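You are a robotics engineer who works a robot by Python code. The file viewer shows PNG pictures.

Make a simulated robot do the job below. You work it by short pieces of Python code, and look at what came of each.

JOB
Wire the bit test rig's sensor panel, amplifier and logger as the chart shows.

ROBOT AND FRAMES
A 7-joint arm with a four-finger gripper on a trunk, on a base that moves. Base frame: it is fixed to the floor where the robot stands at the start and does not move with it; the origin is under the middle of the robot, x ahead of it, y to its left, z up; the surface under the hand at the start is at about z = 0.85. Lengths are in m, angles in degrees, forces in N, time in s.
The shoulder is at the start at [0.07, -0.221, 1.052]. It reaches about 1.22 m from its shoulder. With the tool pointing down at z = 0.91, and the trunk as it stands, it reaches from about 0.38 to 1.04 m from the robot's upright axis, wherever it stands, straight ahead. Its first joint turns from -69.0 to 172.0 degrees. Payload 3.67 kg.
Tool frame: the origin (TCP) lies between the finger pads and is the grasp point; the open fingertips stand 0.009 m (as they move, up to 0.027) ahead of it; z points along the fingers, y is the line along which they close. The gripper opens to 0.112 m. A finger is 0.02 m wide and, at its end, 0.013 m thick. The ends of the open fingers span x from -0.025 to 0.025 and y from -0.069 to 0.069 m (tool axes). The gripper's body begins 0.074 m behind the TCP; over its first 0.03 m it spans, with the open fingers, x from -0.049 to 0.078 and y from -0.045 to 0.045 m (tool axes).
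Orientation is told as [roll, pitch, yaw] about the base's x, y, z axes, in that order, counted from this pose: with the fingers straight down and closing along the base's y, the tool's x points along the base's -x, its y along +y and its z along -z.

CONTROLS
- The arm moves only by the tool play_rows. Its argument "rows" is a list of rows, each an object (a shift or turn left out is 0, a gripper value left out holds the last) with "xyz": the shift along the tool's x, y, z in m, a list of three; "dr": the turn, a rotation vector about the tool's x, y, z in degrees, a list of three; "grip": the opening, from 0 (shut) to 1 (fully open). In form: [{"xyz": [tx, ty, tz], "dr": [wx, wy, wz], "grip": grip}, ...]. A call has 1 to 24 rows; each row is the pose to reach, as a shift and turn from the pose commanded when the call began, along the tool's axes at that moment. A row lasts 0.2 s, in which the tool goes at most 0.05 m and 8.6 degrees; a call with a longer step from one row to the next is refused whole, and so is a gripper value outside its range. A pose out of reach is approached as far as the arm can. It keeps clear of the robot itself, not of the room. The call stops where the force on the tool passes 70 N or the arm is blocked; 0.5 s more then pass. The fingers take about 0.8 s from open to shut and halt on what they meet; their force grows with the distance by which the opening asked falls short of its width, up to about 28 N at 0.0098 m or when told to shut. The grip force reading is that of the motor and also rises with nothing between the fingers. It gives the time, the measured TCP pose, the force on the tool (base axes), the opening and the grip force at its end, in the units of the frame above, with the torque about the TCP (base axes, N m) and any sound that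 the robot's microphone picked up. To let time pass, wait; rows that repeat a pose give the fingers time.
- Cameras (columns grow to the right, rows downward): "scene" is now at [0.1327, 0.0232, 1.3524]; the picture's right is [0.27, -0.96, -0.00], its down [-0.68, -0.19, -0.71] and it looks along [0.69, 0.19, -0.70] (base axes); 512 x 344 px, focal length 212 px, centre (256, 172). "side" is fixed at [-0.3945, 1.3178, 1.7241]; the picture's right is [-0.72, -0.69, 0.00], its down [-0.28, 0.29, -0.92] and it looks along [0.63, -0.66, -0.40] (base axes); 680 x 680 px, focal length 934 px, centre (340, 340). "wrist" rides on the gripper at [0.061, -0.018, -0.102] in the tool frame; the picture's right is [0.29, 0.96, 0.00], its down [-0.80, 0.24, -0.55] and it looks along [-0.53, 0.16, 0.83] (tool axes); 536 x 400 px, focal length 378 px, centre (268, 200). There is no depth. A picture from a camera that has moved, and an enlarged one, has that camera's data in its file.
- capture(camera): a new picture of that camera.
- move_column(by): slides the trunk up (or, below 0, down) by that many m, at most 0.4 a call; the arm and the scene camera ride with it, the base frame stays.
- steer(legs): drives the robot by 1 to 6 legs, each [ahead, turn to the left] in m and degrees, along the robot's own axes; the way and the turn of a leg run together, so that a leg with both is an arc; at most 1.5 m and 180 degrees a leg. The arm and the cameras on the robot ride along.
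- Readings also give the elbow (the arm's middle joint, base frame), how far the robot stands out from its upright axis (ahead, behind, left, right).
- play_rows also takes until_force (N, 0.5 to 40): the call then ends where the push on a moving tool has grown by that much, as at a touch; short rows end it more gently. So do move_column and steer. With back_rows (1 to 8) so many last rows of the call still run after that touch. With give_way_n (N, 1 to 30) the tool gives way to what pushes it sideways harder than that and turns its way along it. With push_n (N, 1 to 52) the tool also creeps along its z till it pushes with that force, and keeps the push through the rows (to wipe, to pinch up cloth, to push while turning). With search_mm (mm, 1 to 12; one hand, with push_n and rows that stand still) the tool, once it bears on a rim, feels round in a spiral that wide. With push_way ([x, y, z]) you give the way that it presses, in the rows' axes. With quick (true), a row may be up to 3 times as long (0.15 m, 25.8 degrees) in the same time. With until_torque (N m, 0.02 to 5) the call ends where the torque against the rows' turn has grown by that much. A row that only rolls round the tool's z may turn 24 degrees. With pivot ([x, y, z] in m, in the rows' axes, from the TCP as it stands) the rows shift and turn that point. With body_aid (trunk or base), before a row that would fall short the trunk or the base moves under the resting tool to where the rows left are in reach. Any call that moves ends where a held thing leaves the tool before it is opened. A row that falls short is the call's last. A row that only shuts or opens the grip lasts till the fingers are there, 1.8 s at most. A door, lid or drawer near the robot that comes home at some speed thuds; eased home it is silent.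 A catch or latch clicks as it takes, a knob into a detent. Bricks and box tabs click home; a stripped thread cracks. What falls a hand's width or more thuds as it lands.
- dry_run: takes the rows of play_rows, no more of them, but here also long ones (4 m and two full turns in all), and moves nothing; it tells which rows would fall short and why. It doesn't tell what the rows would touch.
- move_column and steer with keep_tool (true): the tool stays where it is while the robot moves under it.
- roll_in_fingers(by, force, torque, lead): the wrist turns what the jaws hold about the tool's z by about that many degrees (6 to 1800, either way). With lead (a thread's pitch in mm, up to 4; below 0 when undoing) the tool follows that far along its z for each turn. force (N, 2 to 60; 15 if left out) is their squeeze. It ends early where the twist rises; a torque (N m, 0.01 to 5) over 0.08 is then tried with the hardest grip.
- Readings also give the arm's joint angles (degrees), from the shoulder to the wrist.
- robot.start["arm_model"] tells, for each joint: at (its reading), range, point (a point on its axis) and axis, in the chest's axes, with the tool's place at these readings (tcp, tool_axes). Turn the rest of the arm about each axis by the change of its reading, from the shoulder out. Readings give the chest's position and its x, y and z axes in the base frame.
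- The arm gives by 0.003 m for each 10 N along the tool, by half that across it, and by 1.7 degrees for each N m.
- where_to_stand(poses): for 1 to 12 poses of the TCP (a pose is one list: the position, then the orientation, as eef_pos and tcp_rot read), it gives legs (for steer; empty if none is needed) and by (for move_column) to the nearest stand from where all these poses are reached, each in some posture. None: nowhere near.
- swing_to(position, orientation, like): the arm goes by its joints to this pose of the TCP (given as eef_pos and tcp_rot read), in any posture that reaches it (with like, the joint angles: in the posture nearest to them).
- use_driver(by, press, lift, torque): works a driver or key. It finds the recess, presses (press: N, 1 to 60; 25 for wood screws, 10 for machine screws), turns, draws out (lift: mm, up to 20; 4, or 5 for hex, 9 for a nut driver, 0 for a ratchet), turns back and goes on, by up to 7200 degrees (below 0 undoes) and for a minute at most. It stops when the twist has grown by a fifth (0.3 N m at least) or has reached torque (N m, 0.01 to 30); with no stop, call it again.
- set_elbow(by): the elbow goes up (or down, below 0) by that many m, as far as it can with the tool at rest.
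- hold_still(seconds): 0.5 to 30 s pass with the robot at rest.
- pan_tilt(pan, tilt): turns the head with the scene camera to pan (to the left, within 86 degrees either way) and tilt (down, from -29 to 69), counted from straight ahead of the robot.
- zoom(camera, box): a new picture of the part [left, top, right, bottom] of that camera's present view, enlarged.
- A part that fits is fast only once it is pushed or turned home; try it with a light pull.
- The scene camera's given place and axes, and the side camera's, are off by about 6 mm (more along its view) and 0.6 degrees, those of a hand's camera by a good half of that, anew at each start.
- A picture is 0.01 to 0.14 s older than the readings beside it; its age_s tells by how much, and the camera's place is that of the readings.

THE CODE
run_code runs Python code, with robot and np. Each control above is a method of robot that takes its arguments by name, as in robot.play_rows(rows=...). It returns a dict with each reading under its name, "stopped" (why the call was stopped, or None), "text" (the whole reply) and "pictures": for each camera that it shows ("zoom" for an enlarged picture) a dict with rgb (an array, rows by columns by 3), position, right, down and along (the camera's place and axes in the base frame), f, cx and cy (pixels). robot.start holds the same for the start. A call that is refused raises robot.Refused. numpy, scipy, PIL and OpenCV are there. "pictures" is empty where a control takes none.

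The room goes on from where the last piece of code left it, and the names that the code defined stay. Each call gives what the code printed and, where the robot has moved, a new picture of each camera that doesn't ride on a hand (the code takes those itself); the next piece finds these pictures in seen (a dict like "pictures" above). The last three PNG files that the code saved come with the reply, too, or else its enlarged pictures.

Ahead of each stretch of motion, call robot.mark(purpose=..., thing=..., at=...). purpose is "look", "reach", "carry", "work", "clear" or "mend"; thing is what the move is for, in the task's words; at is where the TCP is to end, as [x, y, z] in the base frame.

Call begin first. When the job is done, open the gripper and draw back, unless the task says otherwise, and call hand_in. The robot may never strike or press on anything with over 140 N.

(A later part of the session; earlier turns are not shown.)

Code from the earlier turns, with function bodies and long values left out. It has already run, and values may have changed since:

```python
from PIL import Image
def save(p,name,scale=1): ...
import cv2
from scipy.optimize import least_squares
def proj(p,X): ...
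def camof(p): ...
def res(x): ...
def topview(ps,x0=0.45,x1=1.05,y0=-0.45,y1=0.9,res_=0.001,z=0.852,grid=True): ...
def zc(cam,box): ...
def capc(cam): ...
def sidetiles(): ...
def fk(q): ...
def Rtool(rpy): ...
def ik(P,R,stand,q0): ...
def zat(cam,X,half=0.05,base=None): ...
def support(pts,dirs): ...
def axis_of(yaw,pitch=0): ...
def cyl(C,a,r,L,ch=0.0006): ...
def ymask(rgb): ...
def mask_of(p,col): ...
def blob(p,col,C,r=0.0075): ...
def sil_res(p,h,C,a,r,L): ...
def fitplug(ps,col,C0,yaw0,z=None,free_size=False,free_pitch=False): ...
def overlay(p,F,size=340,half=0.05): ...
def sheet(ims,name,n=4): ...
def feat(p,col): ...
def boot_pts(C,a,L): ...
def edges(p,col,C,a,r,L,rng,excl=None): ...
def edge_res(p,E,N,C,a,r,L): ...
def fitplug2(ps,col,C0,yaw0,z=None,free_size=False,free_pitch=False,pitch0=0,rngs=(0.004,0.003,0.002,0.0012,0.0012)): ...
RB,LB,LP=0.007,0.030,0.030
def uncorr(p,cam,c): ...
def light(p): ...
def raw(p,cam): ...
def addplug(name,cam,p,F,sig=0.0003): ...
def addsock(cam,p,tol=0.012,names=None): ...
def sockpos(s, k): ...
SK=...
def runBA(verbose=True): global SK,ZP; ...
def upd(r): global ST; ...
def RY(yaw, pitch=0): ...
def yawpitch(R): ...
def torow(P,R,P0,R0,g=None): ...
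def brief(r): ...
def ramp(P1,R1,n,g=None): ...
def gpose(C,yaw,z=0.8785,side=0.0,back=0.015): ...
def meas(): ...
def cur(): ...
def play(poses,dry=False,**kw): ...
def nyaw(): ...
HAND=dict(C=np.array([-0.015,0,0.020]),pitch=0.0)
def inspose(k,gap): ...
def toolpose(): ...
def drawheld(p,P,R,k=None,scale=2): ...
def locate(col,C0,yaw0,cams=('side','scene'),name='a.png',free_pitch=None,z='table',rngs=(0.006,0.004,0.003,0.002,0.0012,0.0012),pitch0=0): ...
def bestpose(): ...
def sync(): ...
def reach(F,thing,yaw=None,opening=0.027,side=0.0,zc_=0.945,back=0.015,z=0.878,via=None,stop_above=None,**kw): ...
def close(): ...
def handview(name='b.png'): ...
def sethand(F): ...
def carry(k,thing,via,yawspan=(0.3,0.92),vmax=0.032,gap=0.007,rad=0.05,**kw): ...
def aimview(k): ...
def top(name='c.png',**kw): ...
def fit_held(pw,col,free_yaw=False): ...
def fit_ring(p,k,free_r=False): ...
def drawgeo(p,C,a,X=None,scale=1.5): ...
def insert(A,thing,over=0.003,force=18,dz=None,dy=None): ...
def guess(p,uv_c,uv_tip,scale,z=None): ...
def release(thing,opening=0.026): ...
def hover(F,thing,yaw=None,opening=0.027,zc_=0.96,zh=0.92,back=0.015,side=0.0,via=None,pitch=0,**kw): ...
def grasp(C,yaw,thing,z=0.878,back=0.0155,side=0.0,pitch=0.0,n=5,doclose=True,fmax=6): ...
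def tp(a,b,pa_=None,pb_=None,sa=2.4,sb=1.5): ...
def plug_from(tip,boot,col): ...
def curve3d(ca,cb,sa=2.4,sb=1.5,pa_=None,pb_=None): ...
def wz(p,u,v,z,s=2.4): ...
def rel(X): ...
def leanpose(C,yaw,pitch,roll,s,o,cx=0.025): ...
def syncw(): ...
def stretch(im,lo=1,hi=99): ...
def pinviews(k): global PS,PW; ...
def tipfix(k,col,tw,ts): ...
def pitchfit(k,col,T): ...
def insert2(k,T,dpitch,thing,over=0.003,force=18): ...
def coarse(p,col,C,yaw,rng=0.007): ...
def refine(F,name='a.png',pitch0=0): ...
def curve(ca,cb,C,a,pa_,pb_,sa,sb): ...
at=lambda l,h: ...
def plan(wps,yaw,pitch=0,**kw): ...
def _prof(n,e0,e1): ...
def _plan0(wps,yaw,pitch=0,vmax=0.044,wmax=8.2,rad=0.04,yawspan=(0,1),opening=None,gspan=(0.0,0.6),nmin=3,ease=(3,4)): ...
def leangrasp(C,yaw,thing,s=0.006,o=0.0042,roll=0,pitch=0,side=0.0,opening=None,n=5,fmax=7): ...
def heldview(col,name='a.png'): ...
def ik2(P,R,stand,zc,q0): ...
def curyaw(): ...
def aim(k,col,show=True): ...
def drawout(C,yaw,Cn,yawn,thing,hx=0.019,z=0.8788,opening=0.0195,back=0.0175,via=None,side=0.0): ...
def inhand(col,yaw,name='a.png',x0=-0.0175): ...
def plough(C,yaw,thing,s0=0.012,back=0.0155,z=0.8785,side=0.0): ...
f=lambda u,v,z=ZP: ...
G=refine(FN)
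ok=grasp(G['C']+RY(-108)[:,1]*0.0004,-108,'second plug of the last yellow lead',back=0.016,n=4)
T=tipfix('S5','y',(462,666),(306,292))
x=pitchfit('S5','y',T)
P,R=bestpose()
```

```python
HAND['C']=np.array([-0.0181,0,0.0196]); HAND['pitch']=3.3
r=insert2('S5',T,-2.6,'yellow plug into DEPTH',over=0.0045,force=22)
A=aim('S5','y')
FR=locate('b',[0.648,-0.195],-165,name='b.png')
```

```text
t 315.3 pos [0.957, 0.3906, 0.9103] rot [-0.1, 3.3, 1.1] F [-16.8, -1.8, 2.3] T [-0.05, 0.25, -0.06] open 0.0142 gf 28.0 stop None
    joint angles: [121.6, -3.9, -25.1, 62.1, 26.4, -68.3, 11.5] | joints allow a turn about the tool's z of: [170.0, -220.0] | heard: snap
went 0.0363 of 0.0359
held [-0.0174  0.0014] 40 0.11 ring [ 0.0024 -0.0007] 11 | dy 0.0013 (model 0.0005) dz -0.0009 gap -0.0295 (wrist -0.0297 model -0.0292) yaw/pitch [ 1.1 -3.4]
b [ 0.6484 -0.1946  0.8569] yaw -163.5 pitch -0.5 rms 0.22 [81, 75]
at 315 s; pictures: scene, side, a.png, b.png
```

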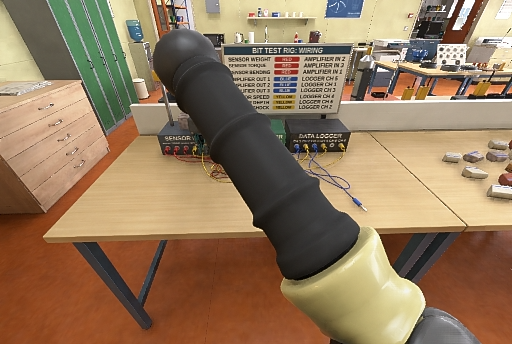

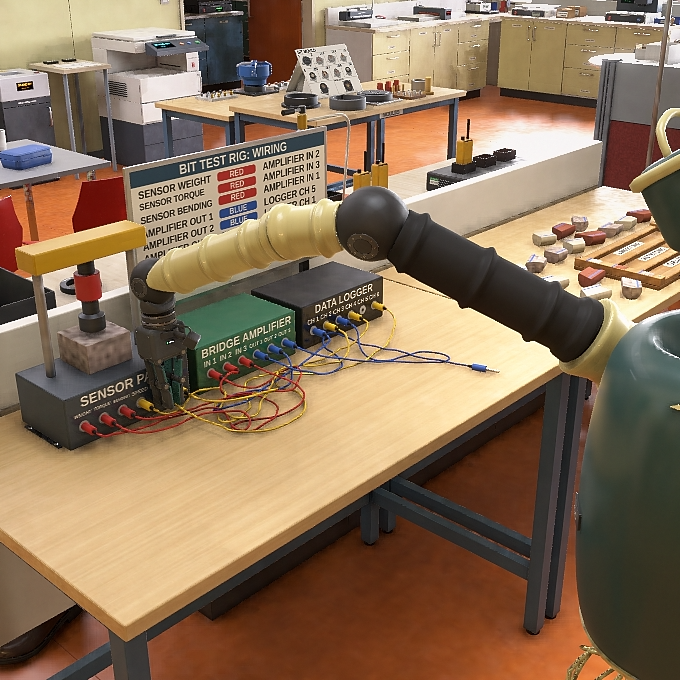

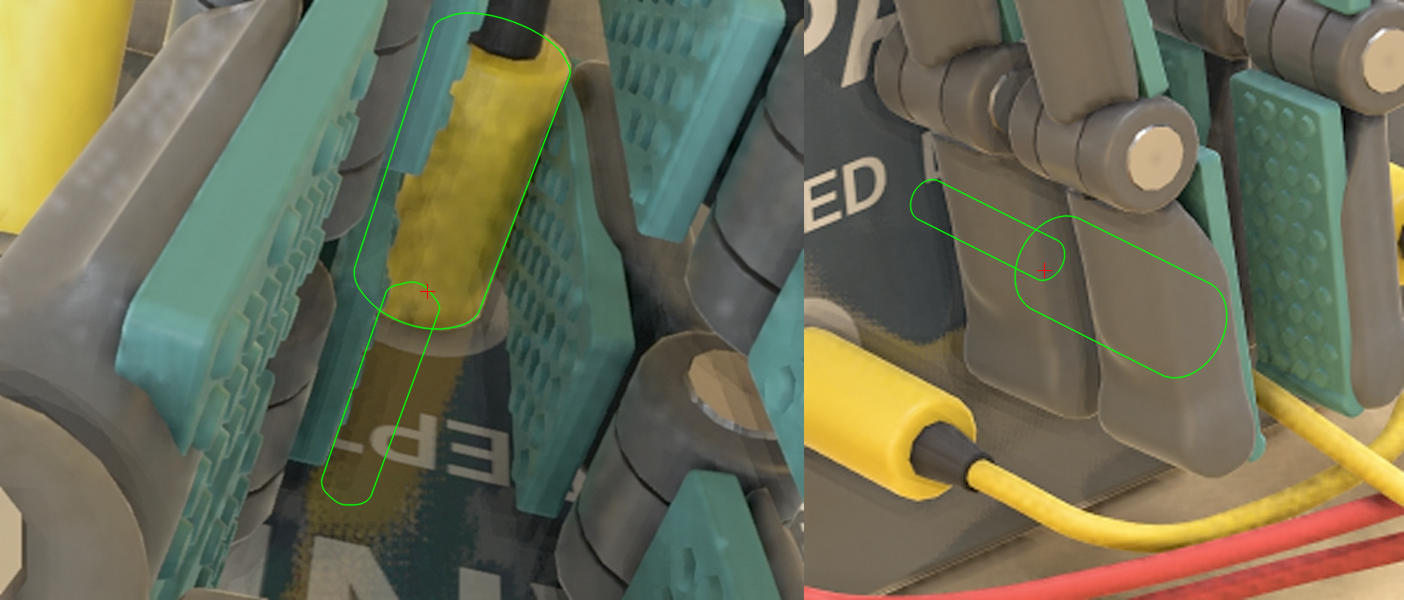

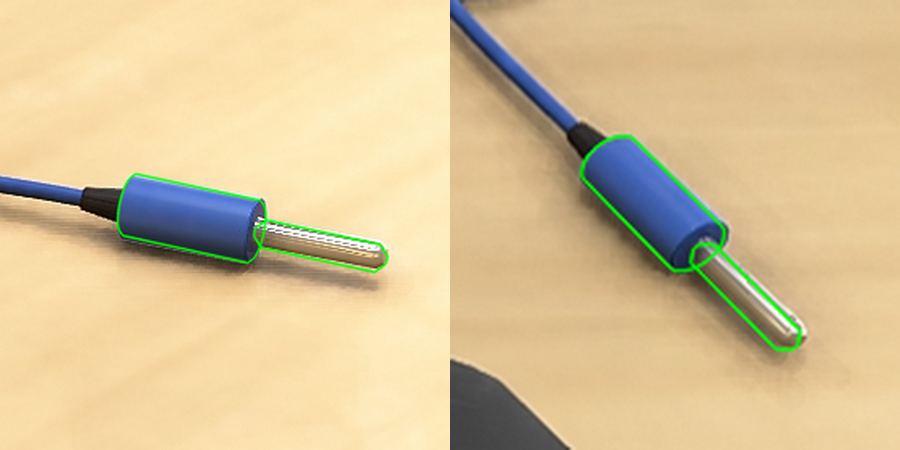

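```python
r=release('yellow plug in DEPTH',0.026)
r=hover(FR,'second plug of the last blue lead',yaw=-163,opening=0.026,back=0.0145,zh=0.915,zc_=0.965,via=[[0.89,0.33,0.975]])
G=refine(FR)
```

```text
t 316.4 pos [0.9583, 0.3912, 0.9092] rot [-0.1, 2.8, 1.0] F [0.2, 0.5, -0.3] T [0.02, 0.01, -0.02] open 0.0262 gf 0.2 stop None
    joint angles: [121.9, -4.1, -25.1, 62.7, 26.4, -67.4, 11.3] | joints allow a turn about the tool's z of: [170.0, -220.0]
t 319.4 pos [0.7899, 0.0977, 0.9708] rot [0.1, 1.5, -79.2] F [1.0, 0.0, -0.5] T [0.01, 0.02, -0.01] open 0.0262 gf 0.1 stop None
    joint angles: [140.5, -11.2, -46.0, 109.0, 44.3, -56.6, 51.3] | joints allow a turn about the tool's z of: [60.0, -310.0]
t 322.3 pos [0.6644, -0.1905, 0.9138] rot [-0.3, 0.0, -163.1] F [-0.2, 0.4, 0.2] T [-0.02, 0.04, -0.03] open 0.0262 gf 0.1 stop None
    joint angles: [133.0, 1.5, -71.1, 124.2, 58.4, -53.9, 90.5] | joints allow a turn about the tool's z of: [90.0, -320.0]
refined [ 0.6467 -0.1955  0.8569] yaw -164.2 rms 0.21 [63] shift [-0.0017 -0.001   0.    ] in tool [-0.0172  0.0002  0.0573]
at 322 s; pictures: scene, side, a.png
```

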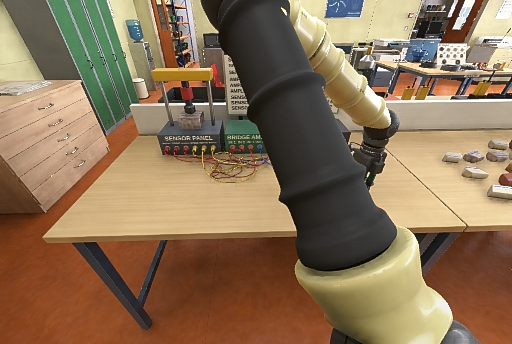

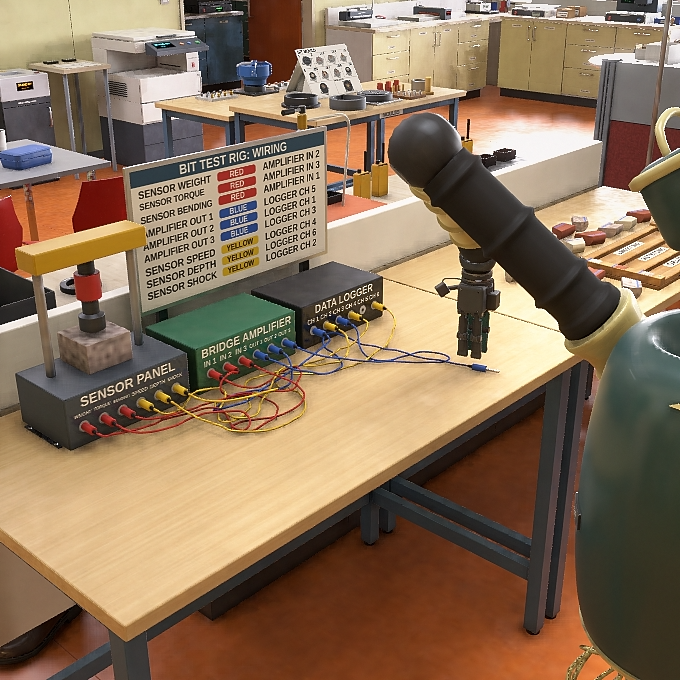

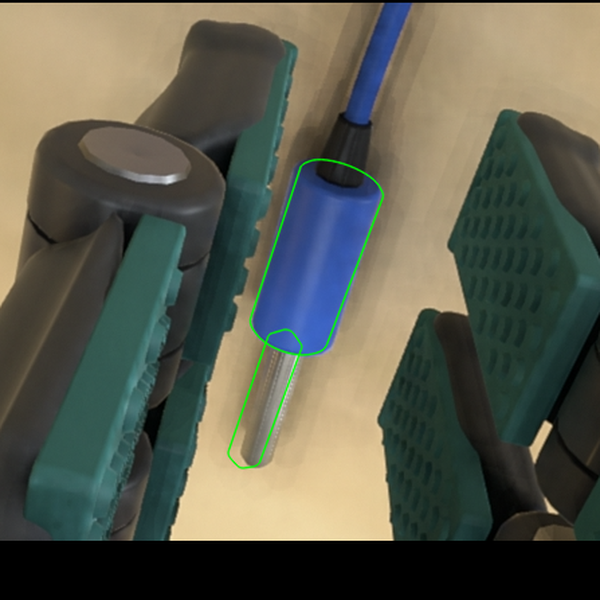

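```python
ok=grasp(G['C'],-162,'second plug of the last blue lead',back=0.0165,n=4)
print(ok); x=heldview('b')
if ok:
    HAND['C'][2]=float(np.clip(HAND['C'][2],0.020,0.0215))
    r=carry('L5','blue plug to CH 5',[[0.668,-0.197,0.93],[0.75,-0.265,0.965],[0.86,-0.235,0.962],[0.912,-0.209,0.945]],yawspan=(0.05,0.8),vmax=0.032)
    A=aim('L5','b'); top()
```

```text
t 323.5 pos [0.6642, -0.1907, 0.8778] rot [0.2, -0.3, -162.2] F [0.9, -0.4, 0.3] T [0.01, 0.0, 0.02] open 0.0262 gf 0.0 stop None
    joint angles: [132.0, 3.5, -68.0, 125.0, 61.1, -49.8, 87.8] | joints allow a turn about the tool's z of: [90.0, -330.0]
plug in tool [-0.0165 -0.0005  0.0213]
t 324.1 pos [0.664, -0.1908, 0.878] rot [0.4, 0.2, -162.1] F [-0.4, -0.1, 0.0] T [-0.03, 0.01, 0.0] open 0.0149 gf 27.8 stop None
    mean force: [0.12, -0.14, 0.0] | joint angles: [132.3, 3.6, -67.9, 125.2, 61.6, -49.4, 87.4] | joints allow a turn about the tool's z of: [90.0, -330.0]
hand {'C': array([-0.0163,  0.    ,  0.0215]), 'pitch': 0.0}
True
held [-0.017   0.0017  0.    ] 38 7.269199598117526e-05
t 327.6 pos [0.7748, -0.2558, 0.9627] rot [0.2, 0.3, -66.9] F [-0.3, 0.1, -0.1] T [-0.03, 0.0, -0.03] open 0.0149 gf 27.5 stop None
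    joint angles: [149.0, 16.1, -62.5, 105.2, 27.4, -49.7, 21.4] | joints allow a turn about the tool's z of: [180.0, -220.0]
t 330.8 pos [0.9321, -0.2086, 0.9087] rot [0.2, 0.2, 1.0] F [-0.6, 0.4, -0.4] T [0.04, 0.01, -0.02] open 0.0149 gf 27.9 stop None
    joint angles: [145.7, 30.8, -42.3, 84.1, 4.9, -51.5, -19.7] | joints allow a turn about the tool's z of: [230.0, -190.0]
held [-0.017   0.0013] 41 0.08 ring [ 0.0006 -0.0005] 40 | dy -0.0006 (model 0.0001) dz 0.0015 gap 0.0053 (wrist 0.0046 model 0.0064) yaw/pitch [ 1.1 -0.2]
at 331 s; pictures: scene, side, a.png, c.png
```

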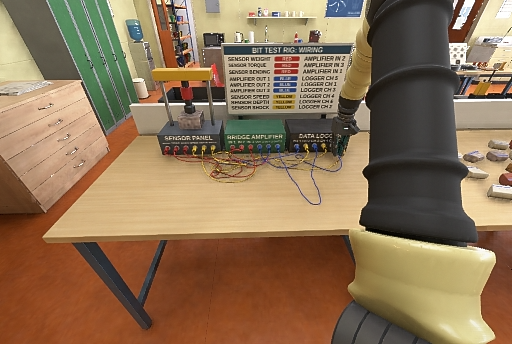

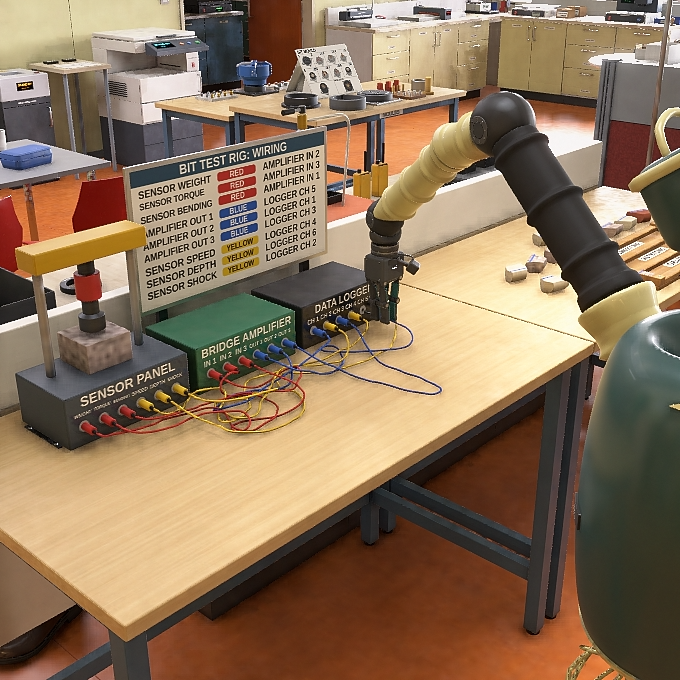

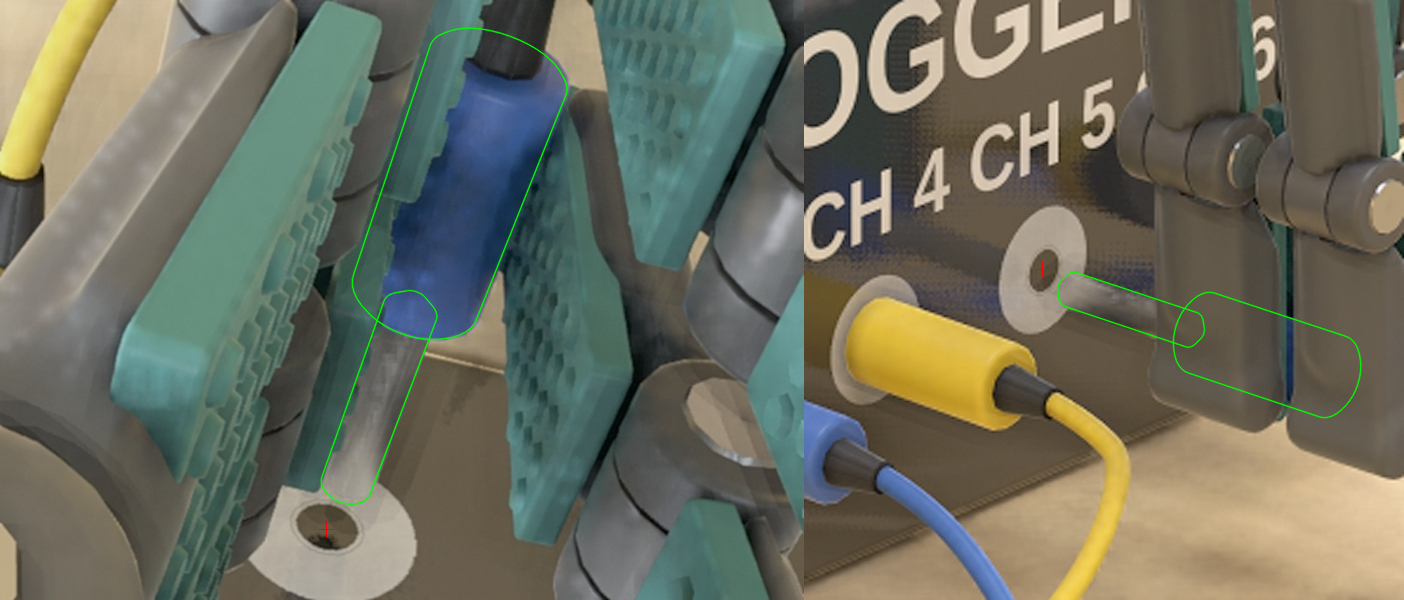

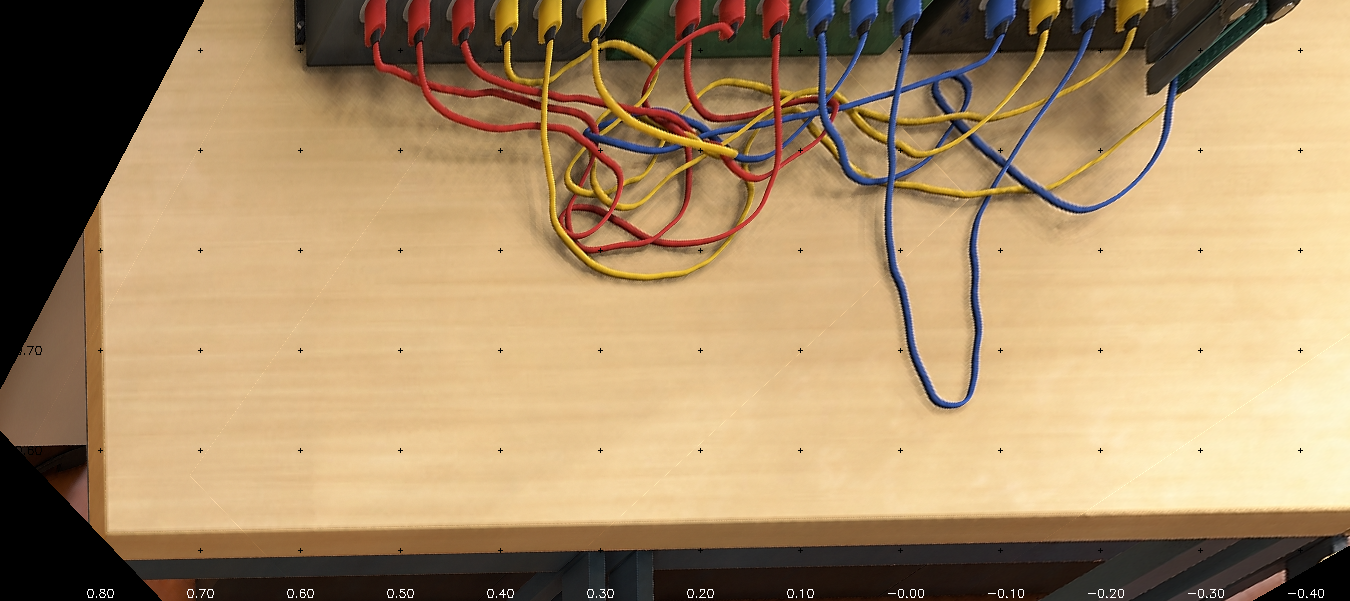

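```python
r=insert(A,'blue plug into CH 5',dz=0.0012,over=0.0045,force=22)
A=aim('L5','b',show=False)
# seating of each plug: fit the sleeve's place along the socket's axis in the side camera
cols=dict(S1='r',S2='r',S3='r',S4='y',S5='y',S6='y',A1='r',A2='r',A3='r',A4='b',A5='b',A6='b',L1='b',L2='y',L3='b',L4='y',L5='b',L6='y')
def seatsheet(keys,name):
    an=axis_of(nyaw()); ims=[]
    for k in keys:
        S=sockpos(SK,k); uv=proj(capc('side'),S); ps=zc('side',np.r_[uv-[56,56],uv+[57,57]])
        u,v=proj(ps,S); u0,v0=int(u-50),int(v-55); crop=ps['rgb'][v0:v0+150,u0:u0+170]
        q=dict(ps); q['cx']=ps['cx']-u0; q['cy']=ps['cy']-v0; q['rgb']=np.ascontiguousarray(crop)
        im=np.ascontiguousarray(drawgeo(q,S-an*LB/2,an,S,2.6)); cv2.putText(im,k,(5,25),cv2.FONT_HERSHEY_SIMPLEX,0.9,(255,255,255),2); ims.append(im)
    Image.fromarray(np.vstack([np.hstack(ims[:3]),np.hstack(ims[3:])])).save(name)
ks=list(cols)
seatsheet(ks[:6],'a.png'); seatsheet(ks[6:12],'b.png'); seatsheet(ks[12:],'c.png')
```

```text
t 332.9 pos [0.9682, -0.2082, 0.9109] rot [0.1, 0.6, 0.9] F [-13.4, -3.1, 0.0] T [-0.06, 0.15, -0.08] open 0.0149 gf 27.6 stop None
    joint angles: [141.9, 32.4, -40.3, 76.9, 5.2, -55.7, -18.7] | joints allow a turn about the tool's z of: [220.0, -190.0] | heard: snap
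went 0.0352 of 0.0353
held [-0.017   0.0013] 41 0.16 ring [-0.0006 -0.0026] 26 | dy -0.0003 (model 0.0014) dz 0.0004 gap -0.0294 (wrist -0.0300 model -0.0285) yaw/pitch [ 1.  -0.7]
at 333 s; pictures: scene, side, a.png, b.png, c.png
```

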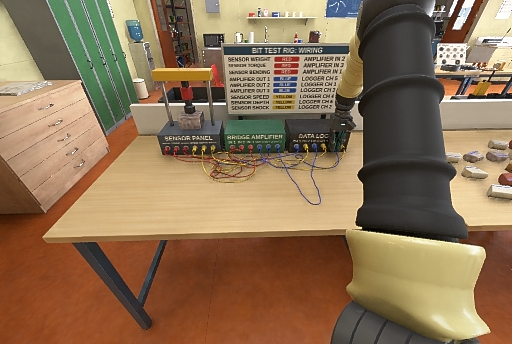

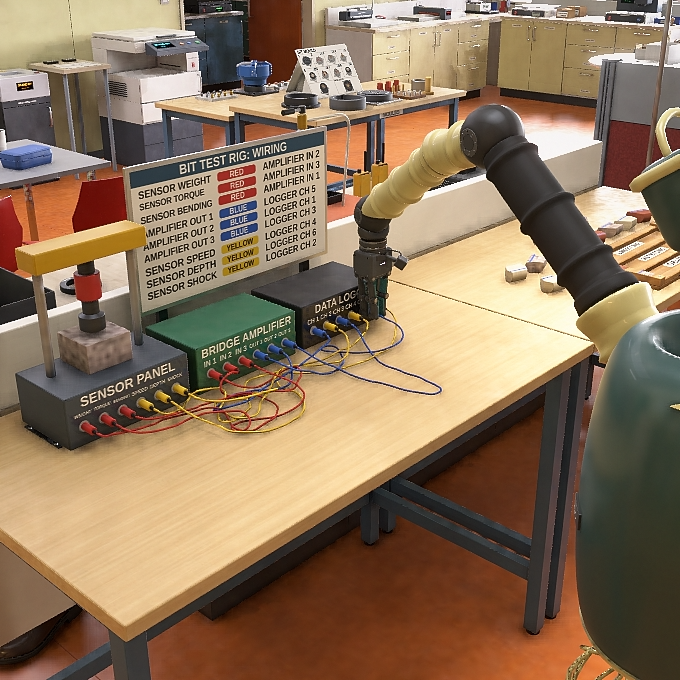

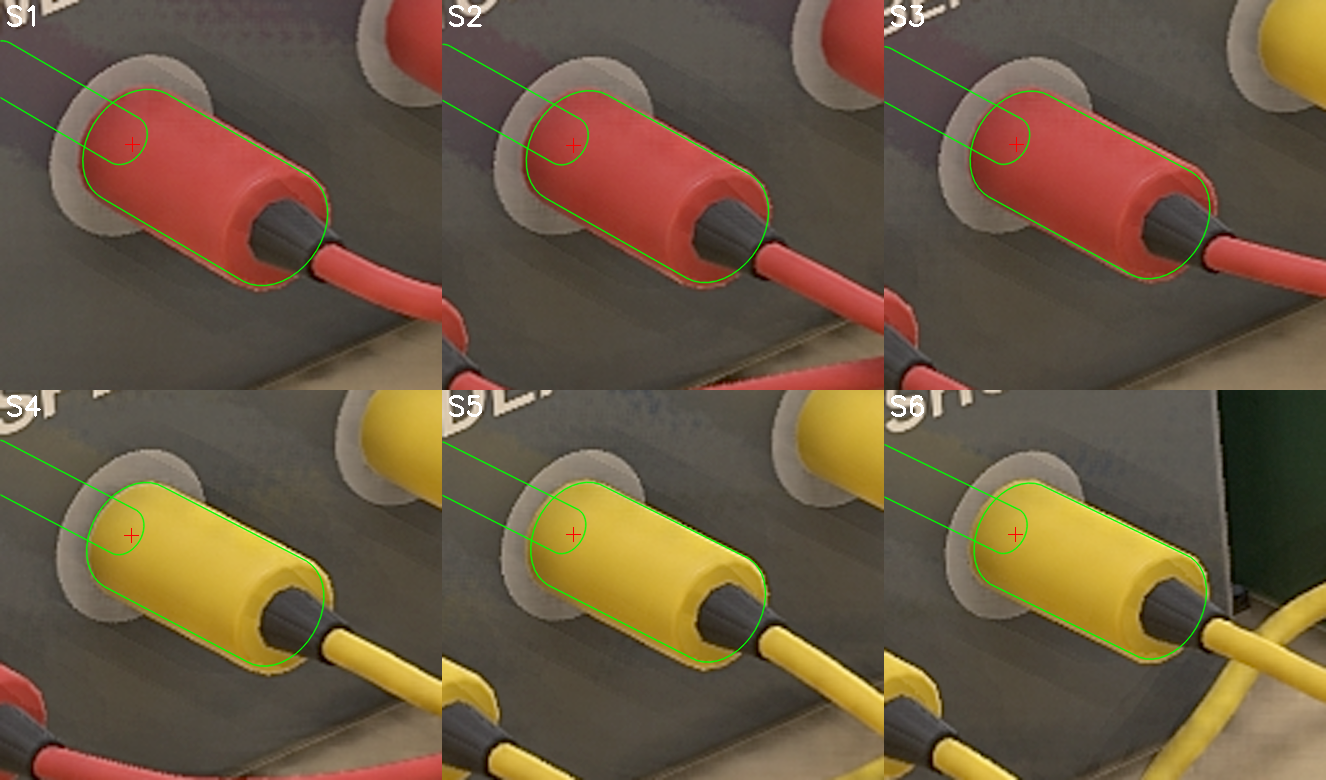

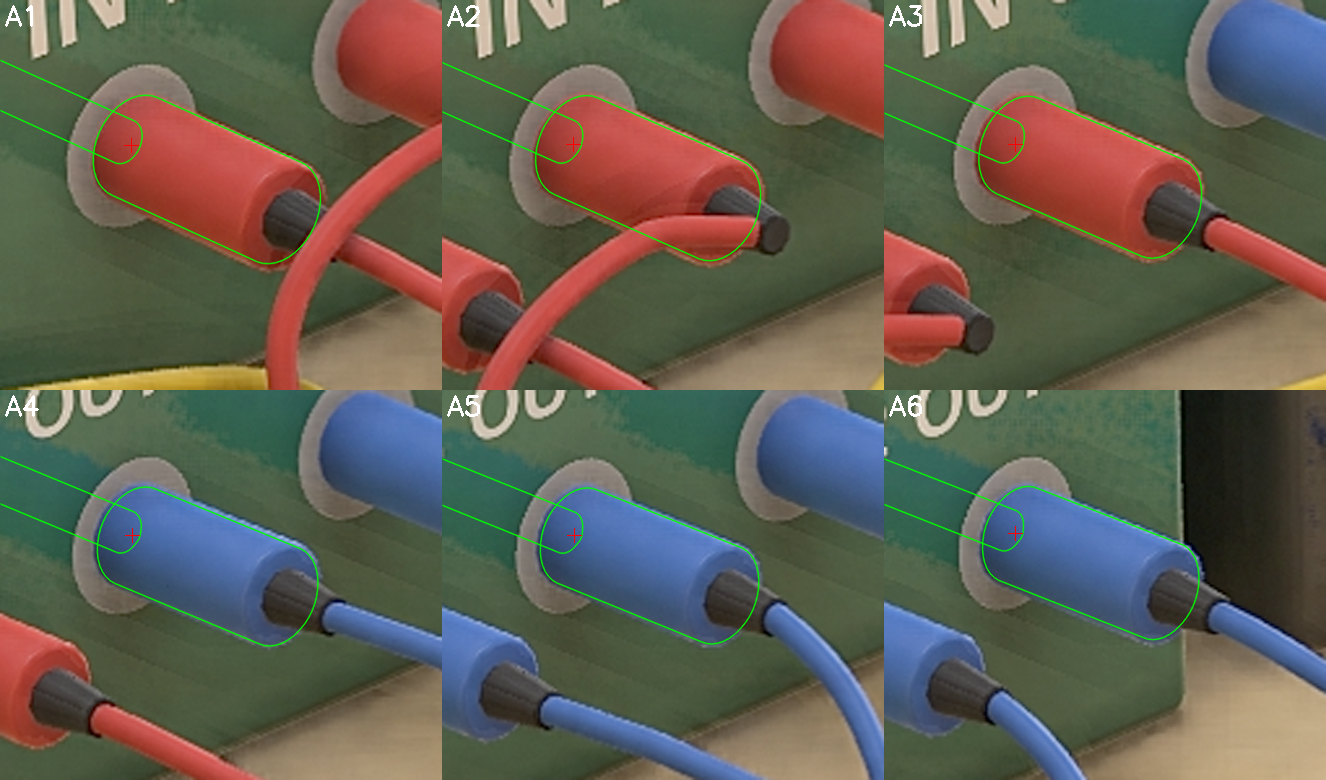

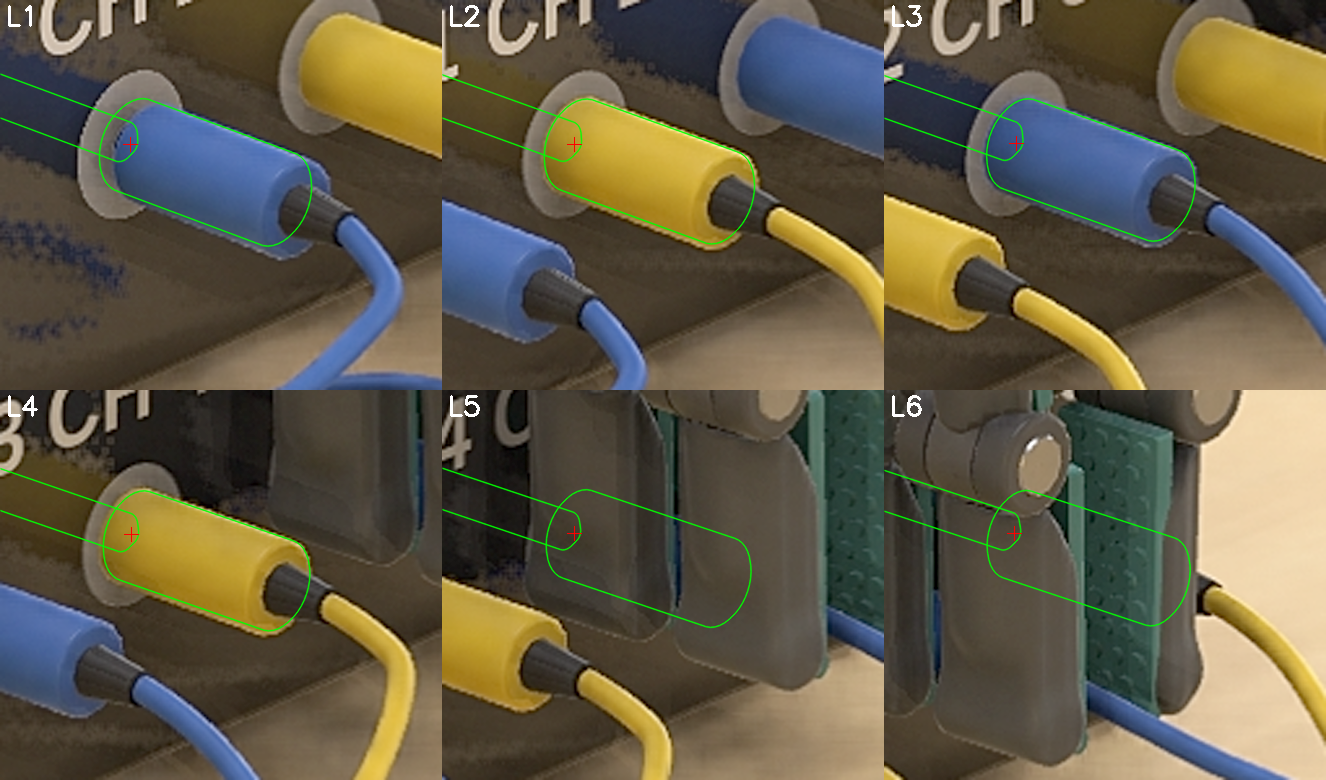

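```python
def seat(k,cam='side'):
    an=axis_of(nyaw()); e1=np.cross([0,0,1.],an); S=sockpos(SK,k); p=zat(cam,S-an*0.015,0.03)
    best=None
    for g0 in (0,0.003):
        x=np.array([g0,0.,0.])
        geo=lambda x:(S-an*(LB/2+x[0])+np.array([0,0,x[1]]),axis_of(nyaw(),x[2]*1000))
        for rng in (0.002,0.0012,0.001):
            E,N=edges(p,cols[k],*geo(x),RB,LB,rng)
            if len(E)<10: return None
            o=least_squares(lambda x:np.r_[edge_res(p,E,N,*geo(x),RB,LB)/0.0002,x[2]*300],x,x_scale=0.001,loss='cauchy'); x=o.x
        c=o.cost/len(E)-len(E)*0.01
        if best is None or c<best[0]: best=(c,x,len(E))
    return best
for k in ks[:16]:
    out=[]
    for cam in ('side','scene'):
        b=seat(k,cam); out.append('none' if b is None else '%s gap %.1f dz %.1f pit %.1f n %d'%(cam,b[1][0]*1e3,b[1][1]*1e3,b[1][2]*1e3,b[2]))
    print(k,' | '.join(out))
qa=zat('side',sockpos(SK,'L1')+[-0.06,0.03,-0.01],0.11); save(qa,'a.png',1.8)
qb=zat('scene',sockpos(SK,'L1')+[-0.06,0.03,-0.01],0.08); save(qb,'b.png',2.4)
```

```text
S1 side gap -0.4 dz -0.1 pit 2.4 n 71 | none
S2 side gap -0.7 dz -0.3 pit 1.0 n 70 | none
S3 side gap -0.0 dz 0.1 pit 2.0 n 73 | none
S4 side gap 0.7 dz -0.1 pit 3.6 n 65 | none
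S5 side gap -0.7 dz -0.6 pit 5.0 n 57 | none
S6 side gap -0.5 dz -0.2 pit 4.6 n 59 | none
A1 side gap -0.0 dz -0.4 pit 2.5 n 64 | none
A2 side gap -0.2 dz 0.2 pit -1.3 n 47 | none
A3 side gap -0.7 dz -0.4 pit 3.5 n 59 | none
A4 side gap -0.5 dz 0.3 pit 0.4 n 60 | none
A5 side gap -0.3 dz 0.3 pit 1.9 n 77 | none
A6 side gap -0.3 dz -0.2 pit 2.0 n 61 | none
L1 side gap 3.0 dz -0.7 pit 4.4 n 47 | none
L2 side gap -0.3 dz -0.1 pit 2.4 n 70 | none
L3 side gap -0.4 dz -0.6 pit 3.5 n 51 | none
L4 side gap -0.8 dz -0.3 pit 0.0 n 80 | none
at 333 s; pictures: a.png, b.png
```

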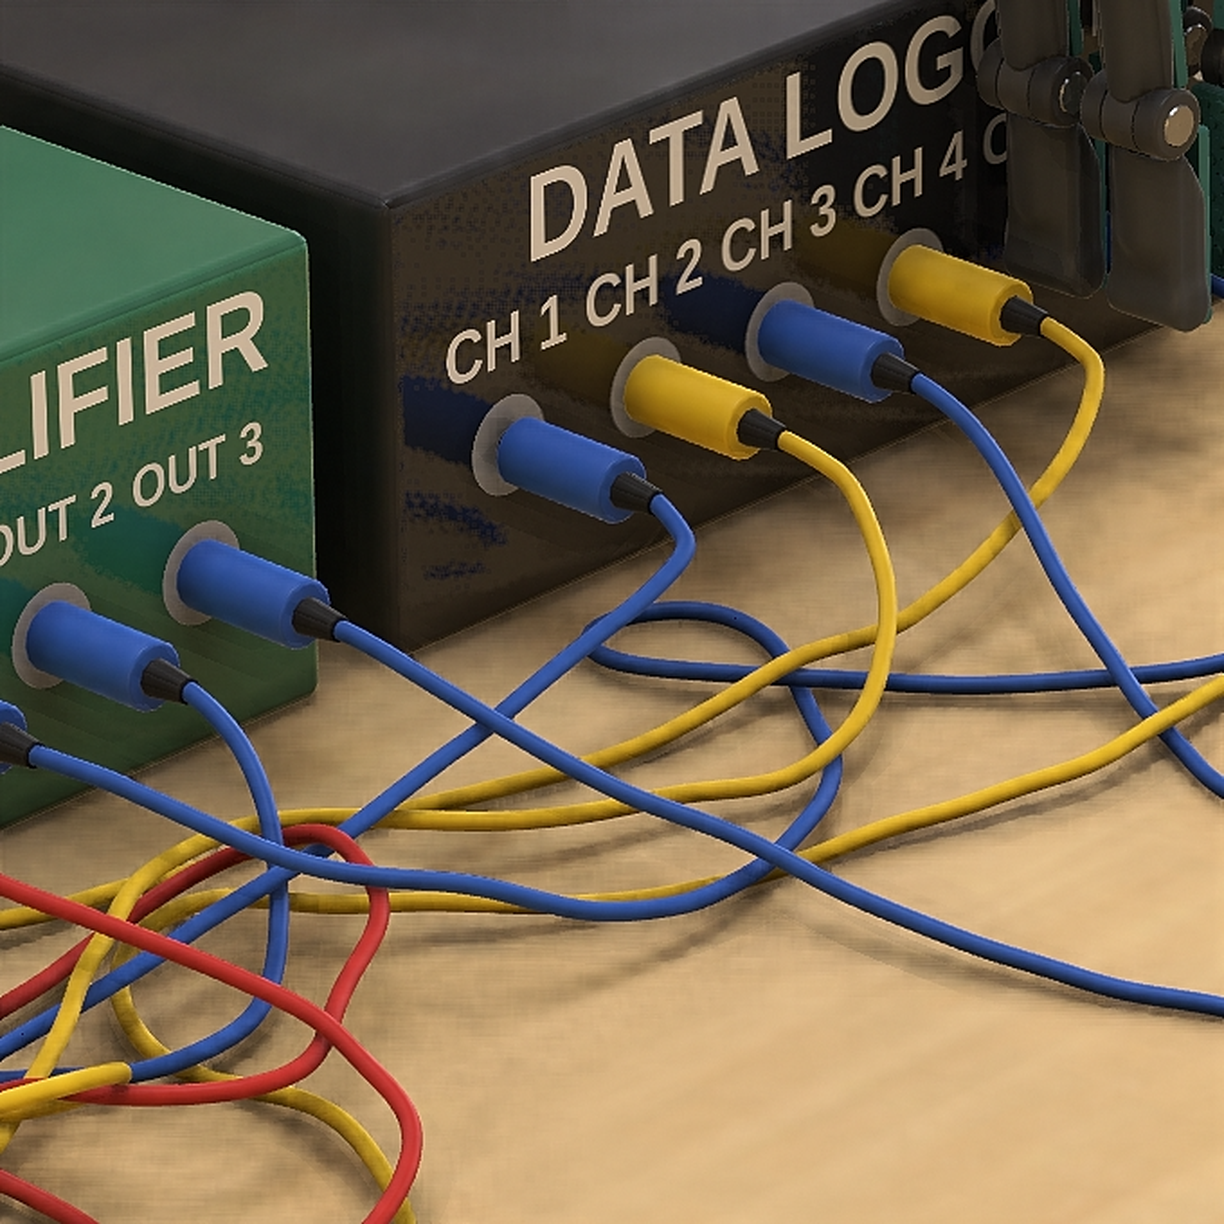

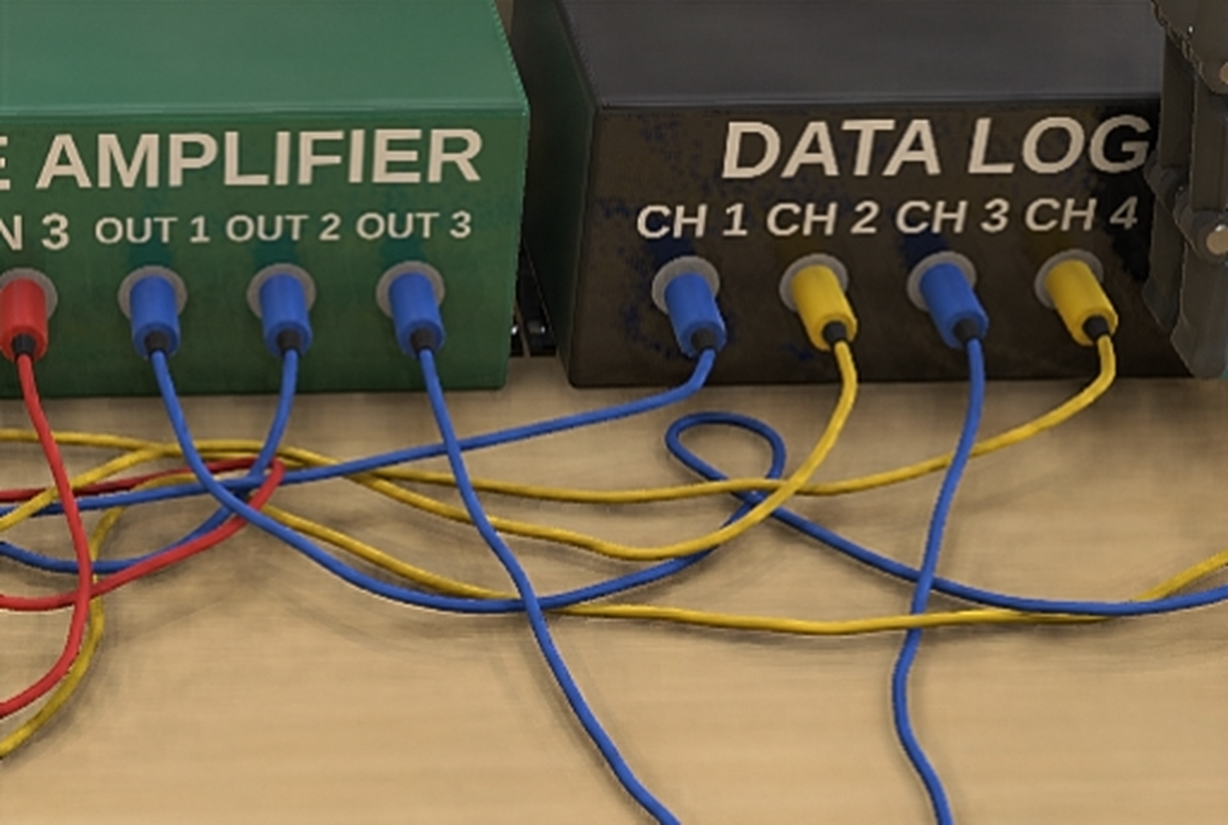

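```python
r=release('blue plug in CH 5',0.024)
HAND['C']=np.array([-0.0145,0,0.021]); HAND['pitch']=0.0
Pg,Rg=inspose('L1',-0.030+0.0035); Pg=Pg+[0,-0.0008,0]; P,R=cur(); print(Pg)
robot.mark(purpose='mend',thing='blue plug in CH 1',at=list(Pg))
r=play(plan([[P[0]-0.004,P[1],0.958],[Pg[0]-0.008,(P[1]+Pg[1])/2,0.965],[Pg[0]-0.001,Pg[1],0.958],Pg],nyaw(),0,vmax=0.036,rad=0.025,ease=(3,5)))
A=aim('L1','b'); handview('b.png')
```

```text
t 334.2 pos [0.968, -0.2085, 0.9104] rot [0.1, 0.2, 1.4] F [-0.1, -0.5, 0.1] T [0.02, 0.02, 0.0] open 0.0243 gf 0.1 stop None
    joint angles: [142.4, 32.3, -40.3, 77.6, 5.1, -54.8, -19.1] | joints allow a turn about the tool's z of: [220.0, -190.0]
[ 0.9637 -0.0406  0.9106]
t 336.6 pos [0.9645, -0.0413, 0.9108] rot [0.1, 0.2, 1.4] F [1.1, -0.1, 0.4] T [-0.02, 0.0, 0.0] open 0.0243 gf 0.1 stop None
    joint angles: [138.8, 21.4, -33.5, 83.2, 9.9, -52.4, -11.0] | joints allow a turn about the tool's z of: [210.0, -200.0]
held [-0.0131  0.001 ] 42 0.05 ring [ 0.0002 -0.0026] 42 | dy -0.0006 (model 0.0007) dz -0.0004 gap -0.0253 (wrist -0.0259 model -0.0244) yaw/pitch [ 1.5 -0.2]
at 337 s; pictures: scene, side, a.png, b.png
```

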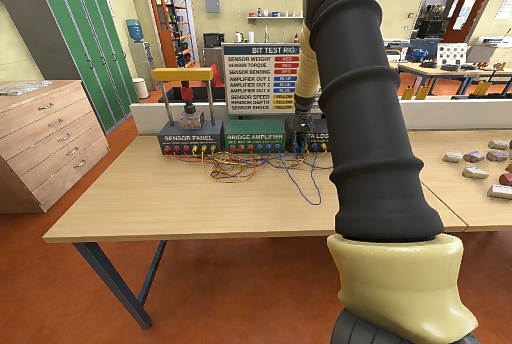

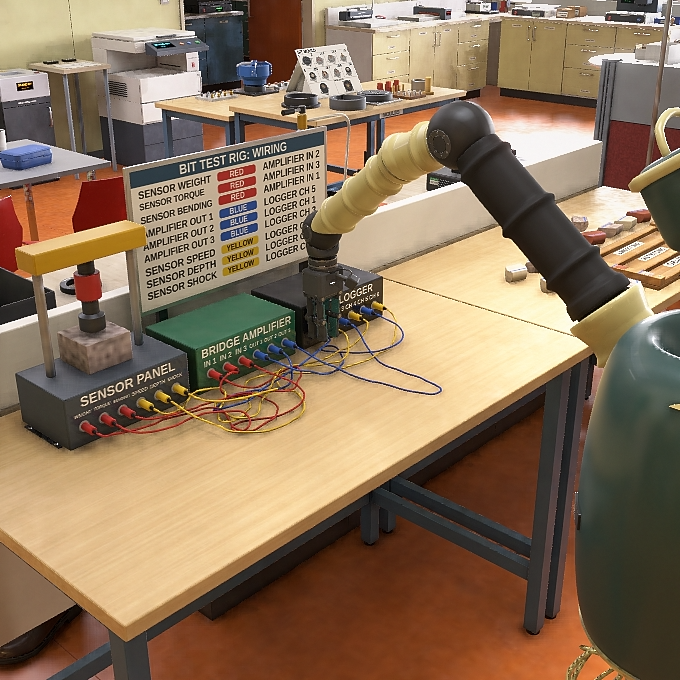

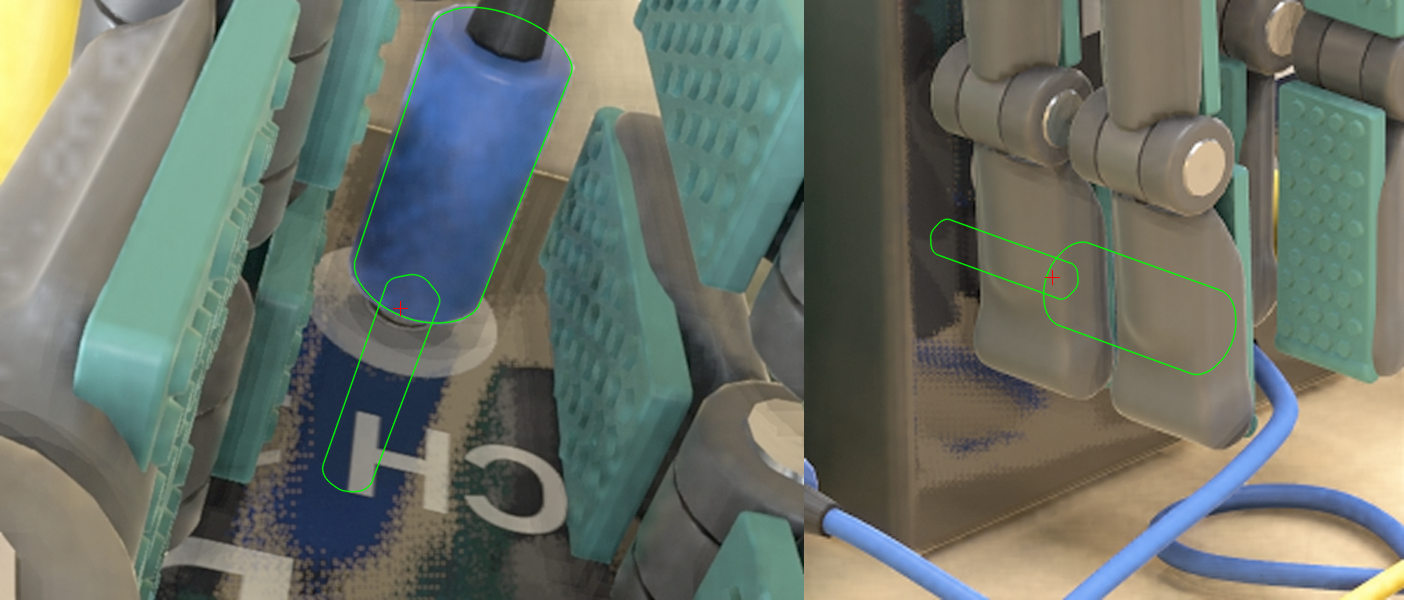

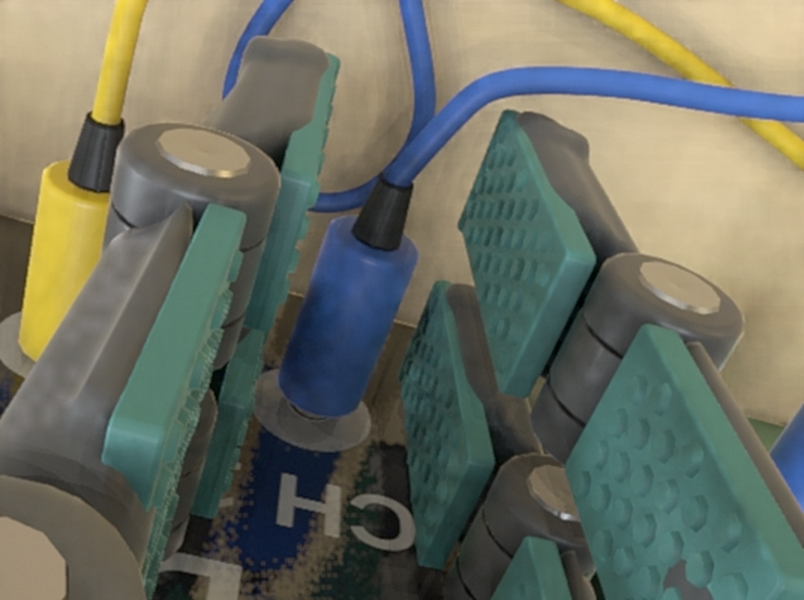

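```python
P,R=cur(); an=axis_of(nyaw())
robot.mark(purpose='mend',thing='blue plug in CH 1',at=list(P+an*0.004))
r=close()
r=play([(P+an*d,R,None) for d in (0.0028,0.0056,0.0078,0.0078)],until_force=22)
A=aim('L1','b')
```

```text
t 337.2 pos [0.9648, -0.0417, 0.9112] rot [0.1, 0.1, 1.2] F [1.3, -1.8, 0.0] T [-0.02, -0.01, -0.16] open 0.0149 gf 27.6 stop None
    mean force: [-0.23, -0.92, 0.26] | joint angles: [138.7, 21.3, -33.6, 83.1, 10.0, -52.4, -10.8] | joints allow a turn about the tool's z of: [210.0, -200.0]
t 338.2 pos [0.9684, -0.0411, 0.9116] rot [0.0, 0.5, 0.8] F [-9.5, -1.4, 0.0] T [-0.07, 0.16, -0.16] open 0.0149 gf 28.1 stop None
    joint angles: [138.1, 21.5, -33.5, 81.9, 10.1, -53.3, -10.4] | joints allow a turn about the tool's z of: [210.0, -200.0]
held [-0.013  0.001] 38 0.07 ring [ 0.0001 -0.0025] 20 | dy -0.0001 (model 0.0014) dz -0.0008 gap -0.0289 (wrist -0.0294 model -0.0281) yaw/pitch [ 0.9 -0.5]
at 338 s; pictures: scene, side, a.png
```

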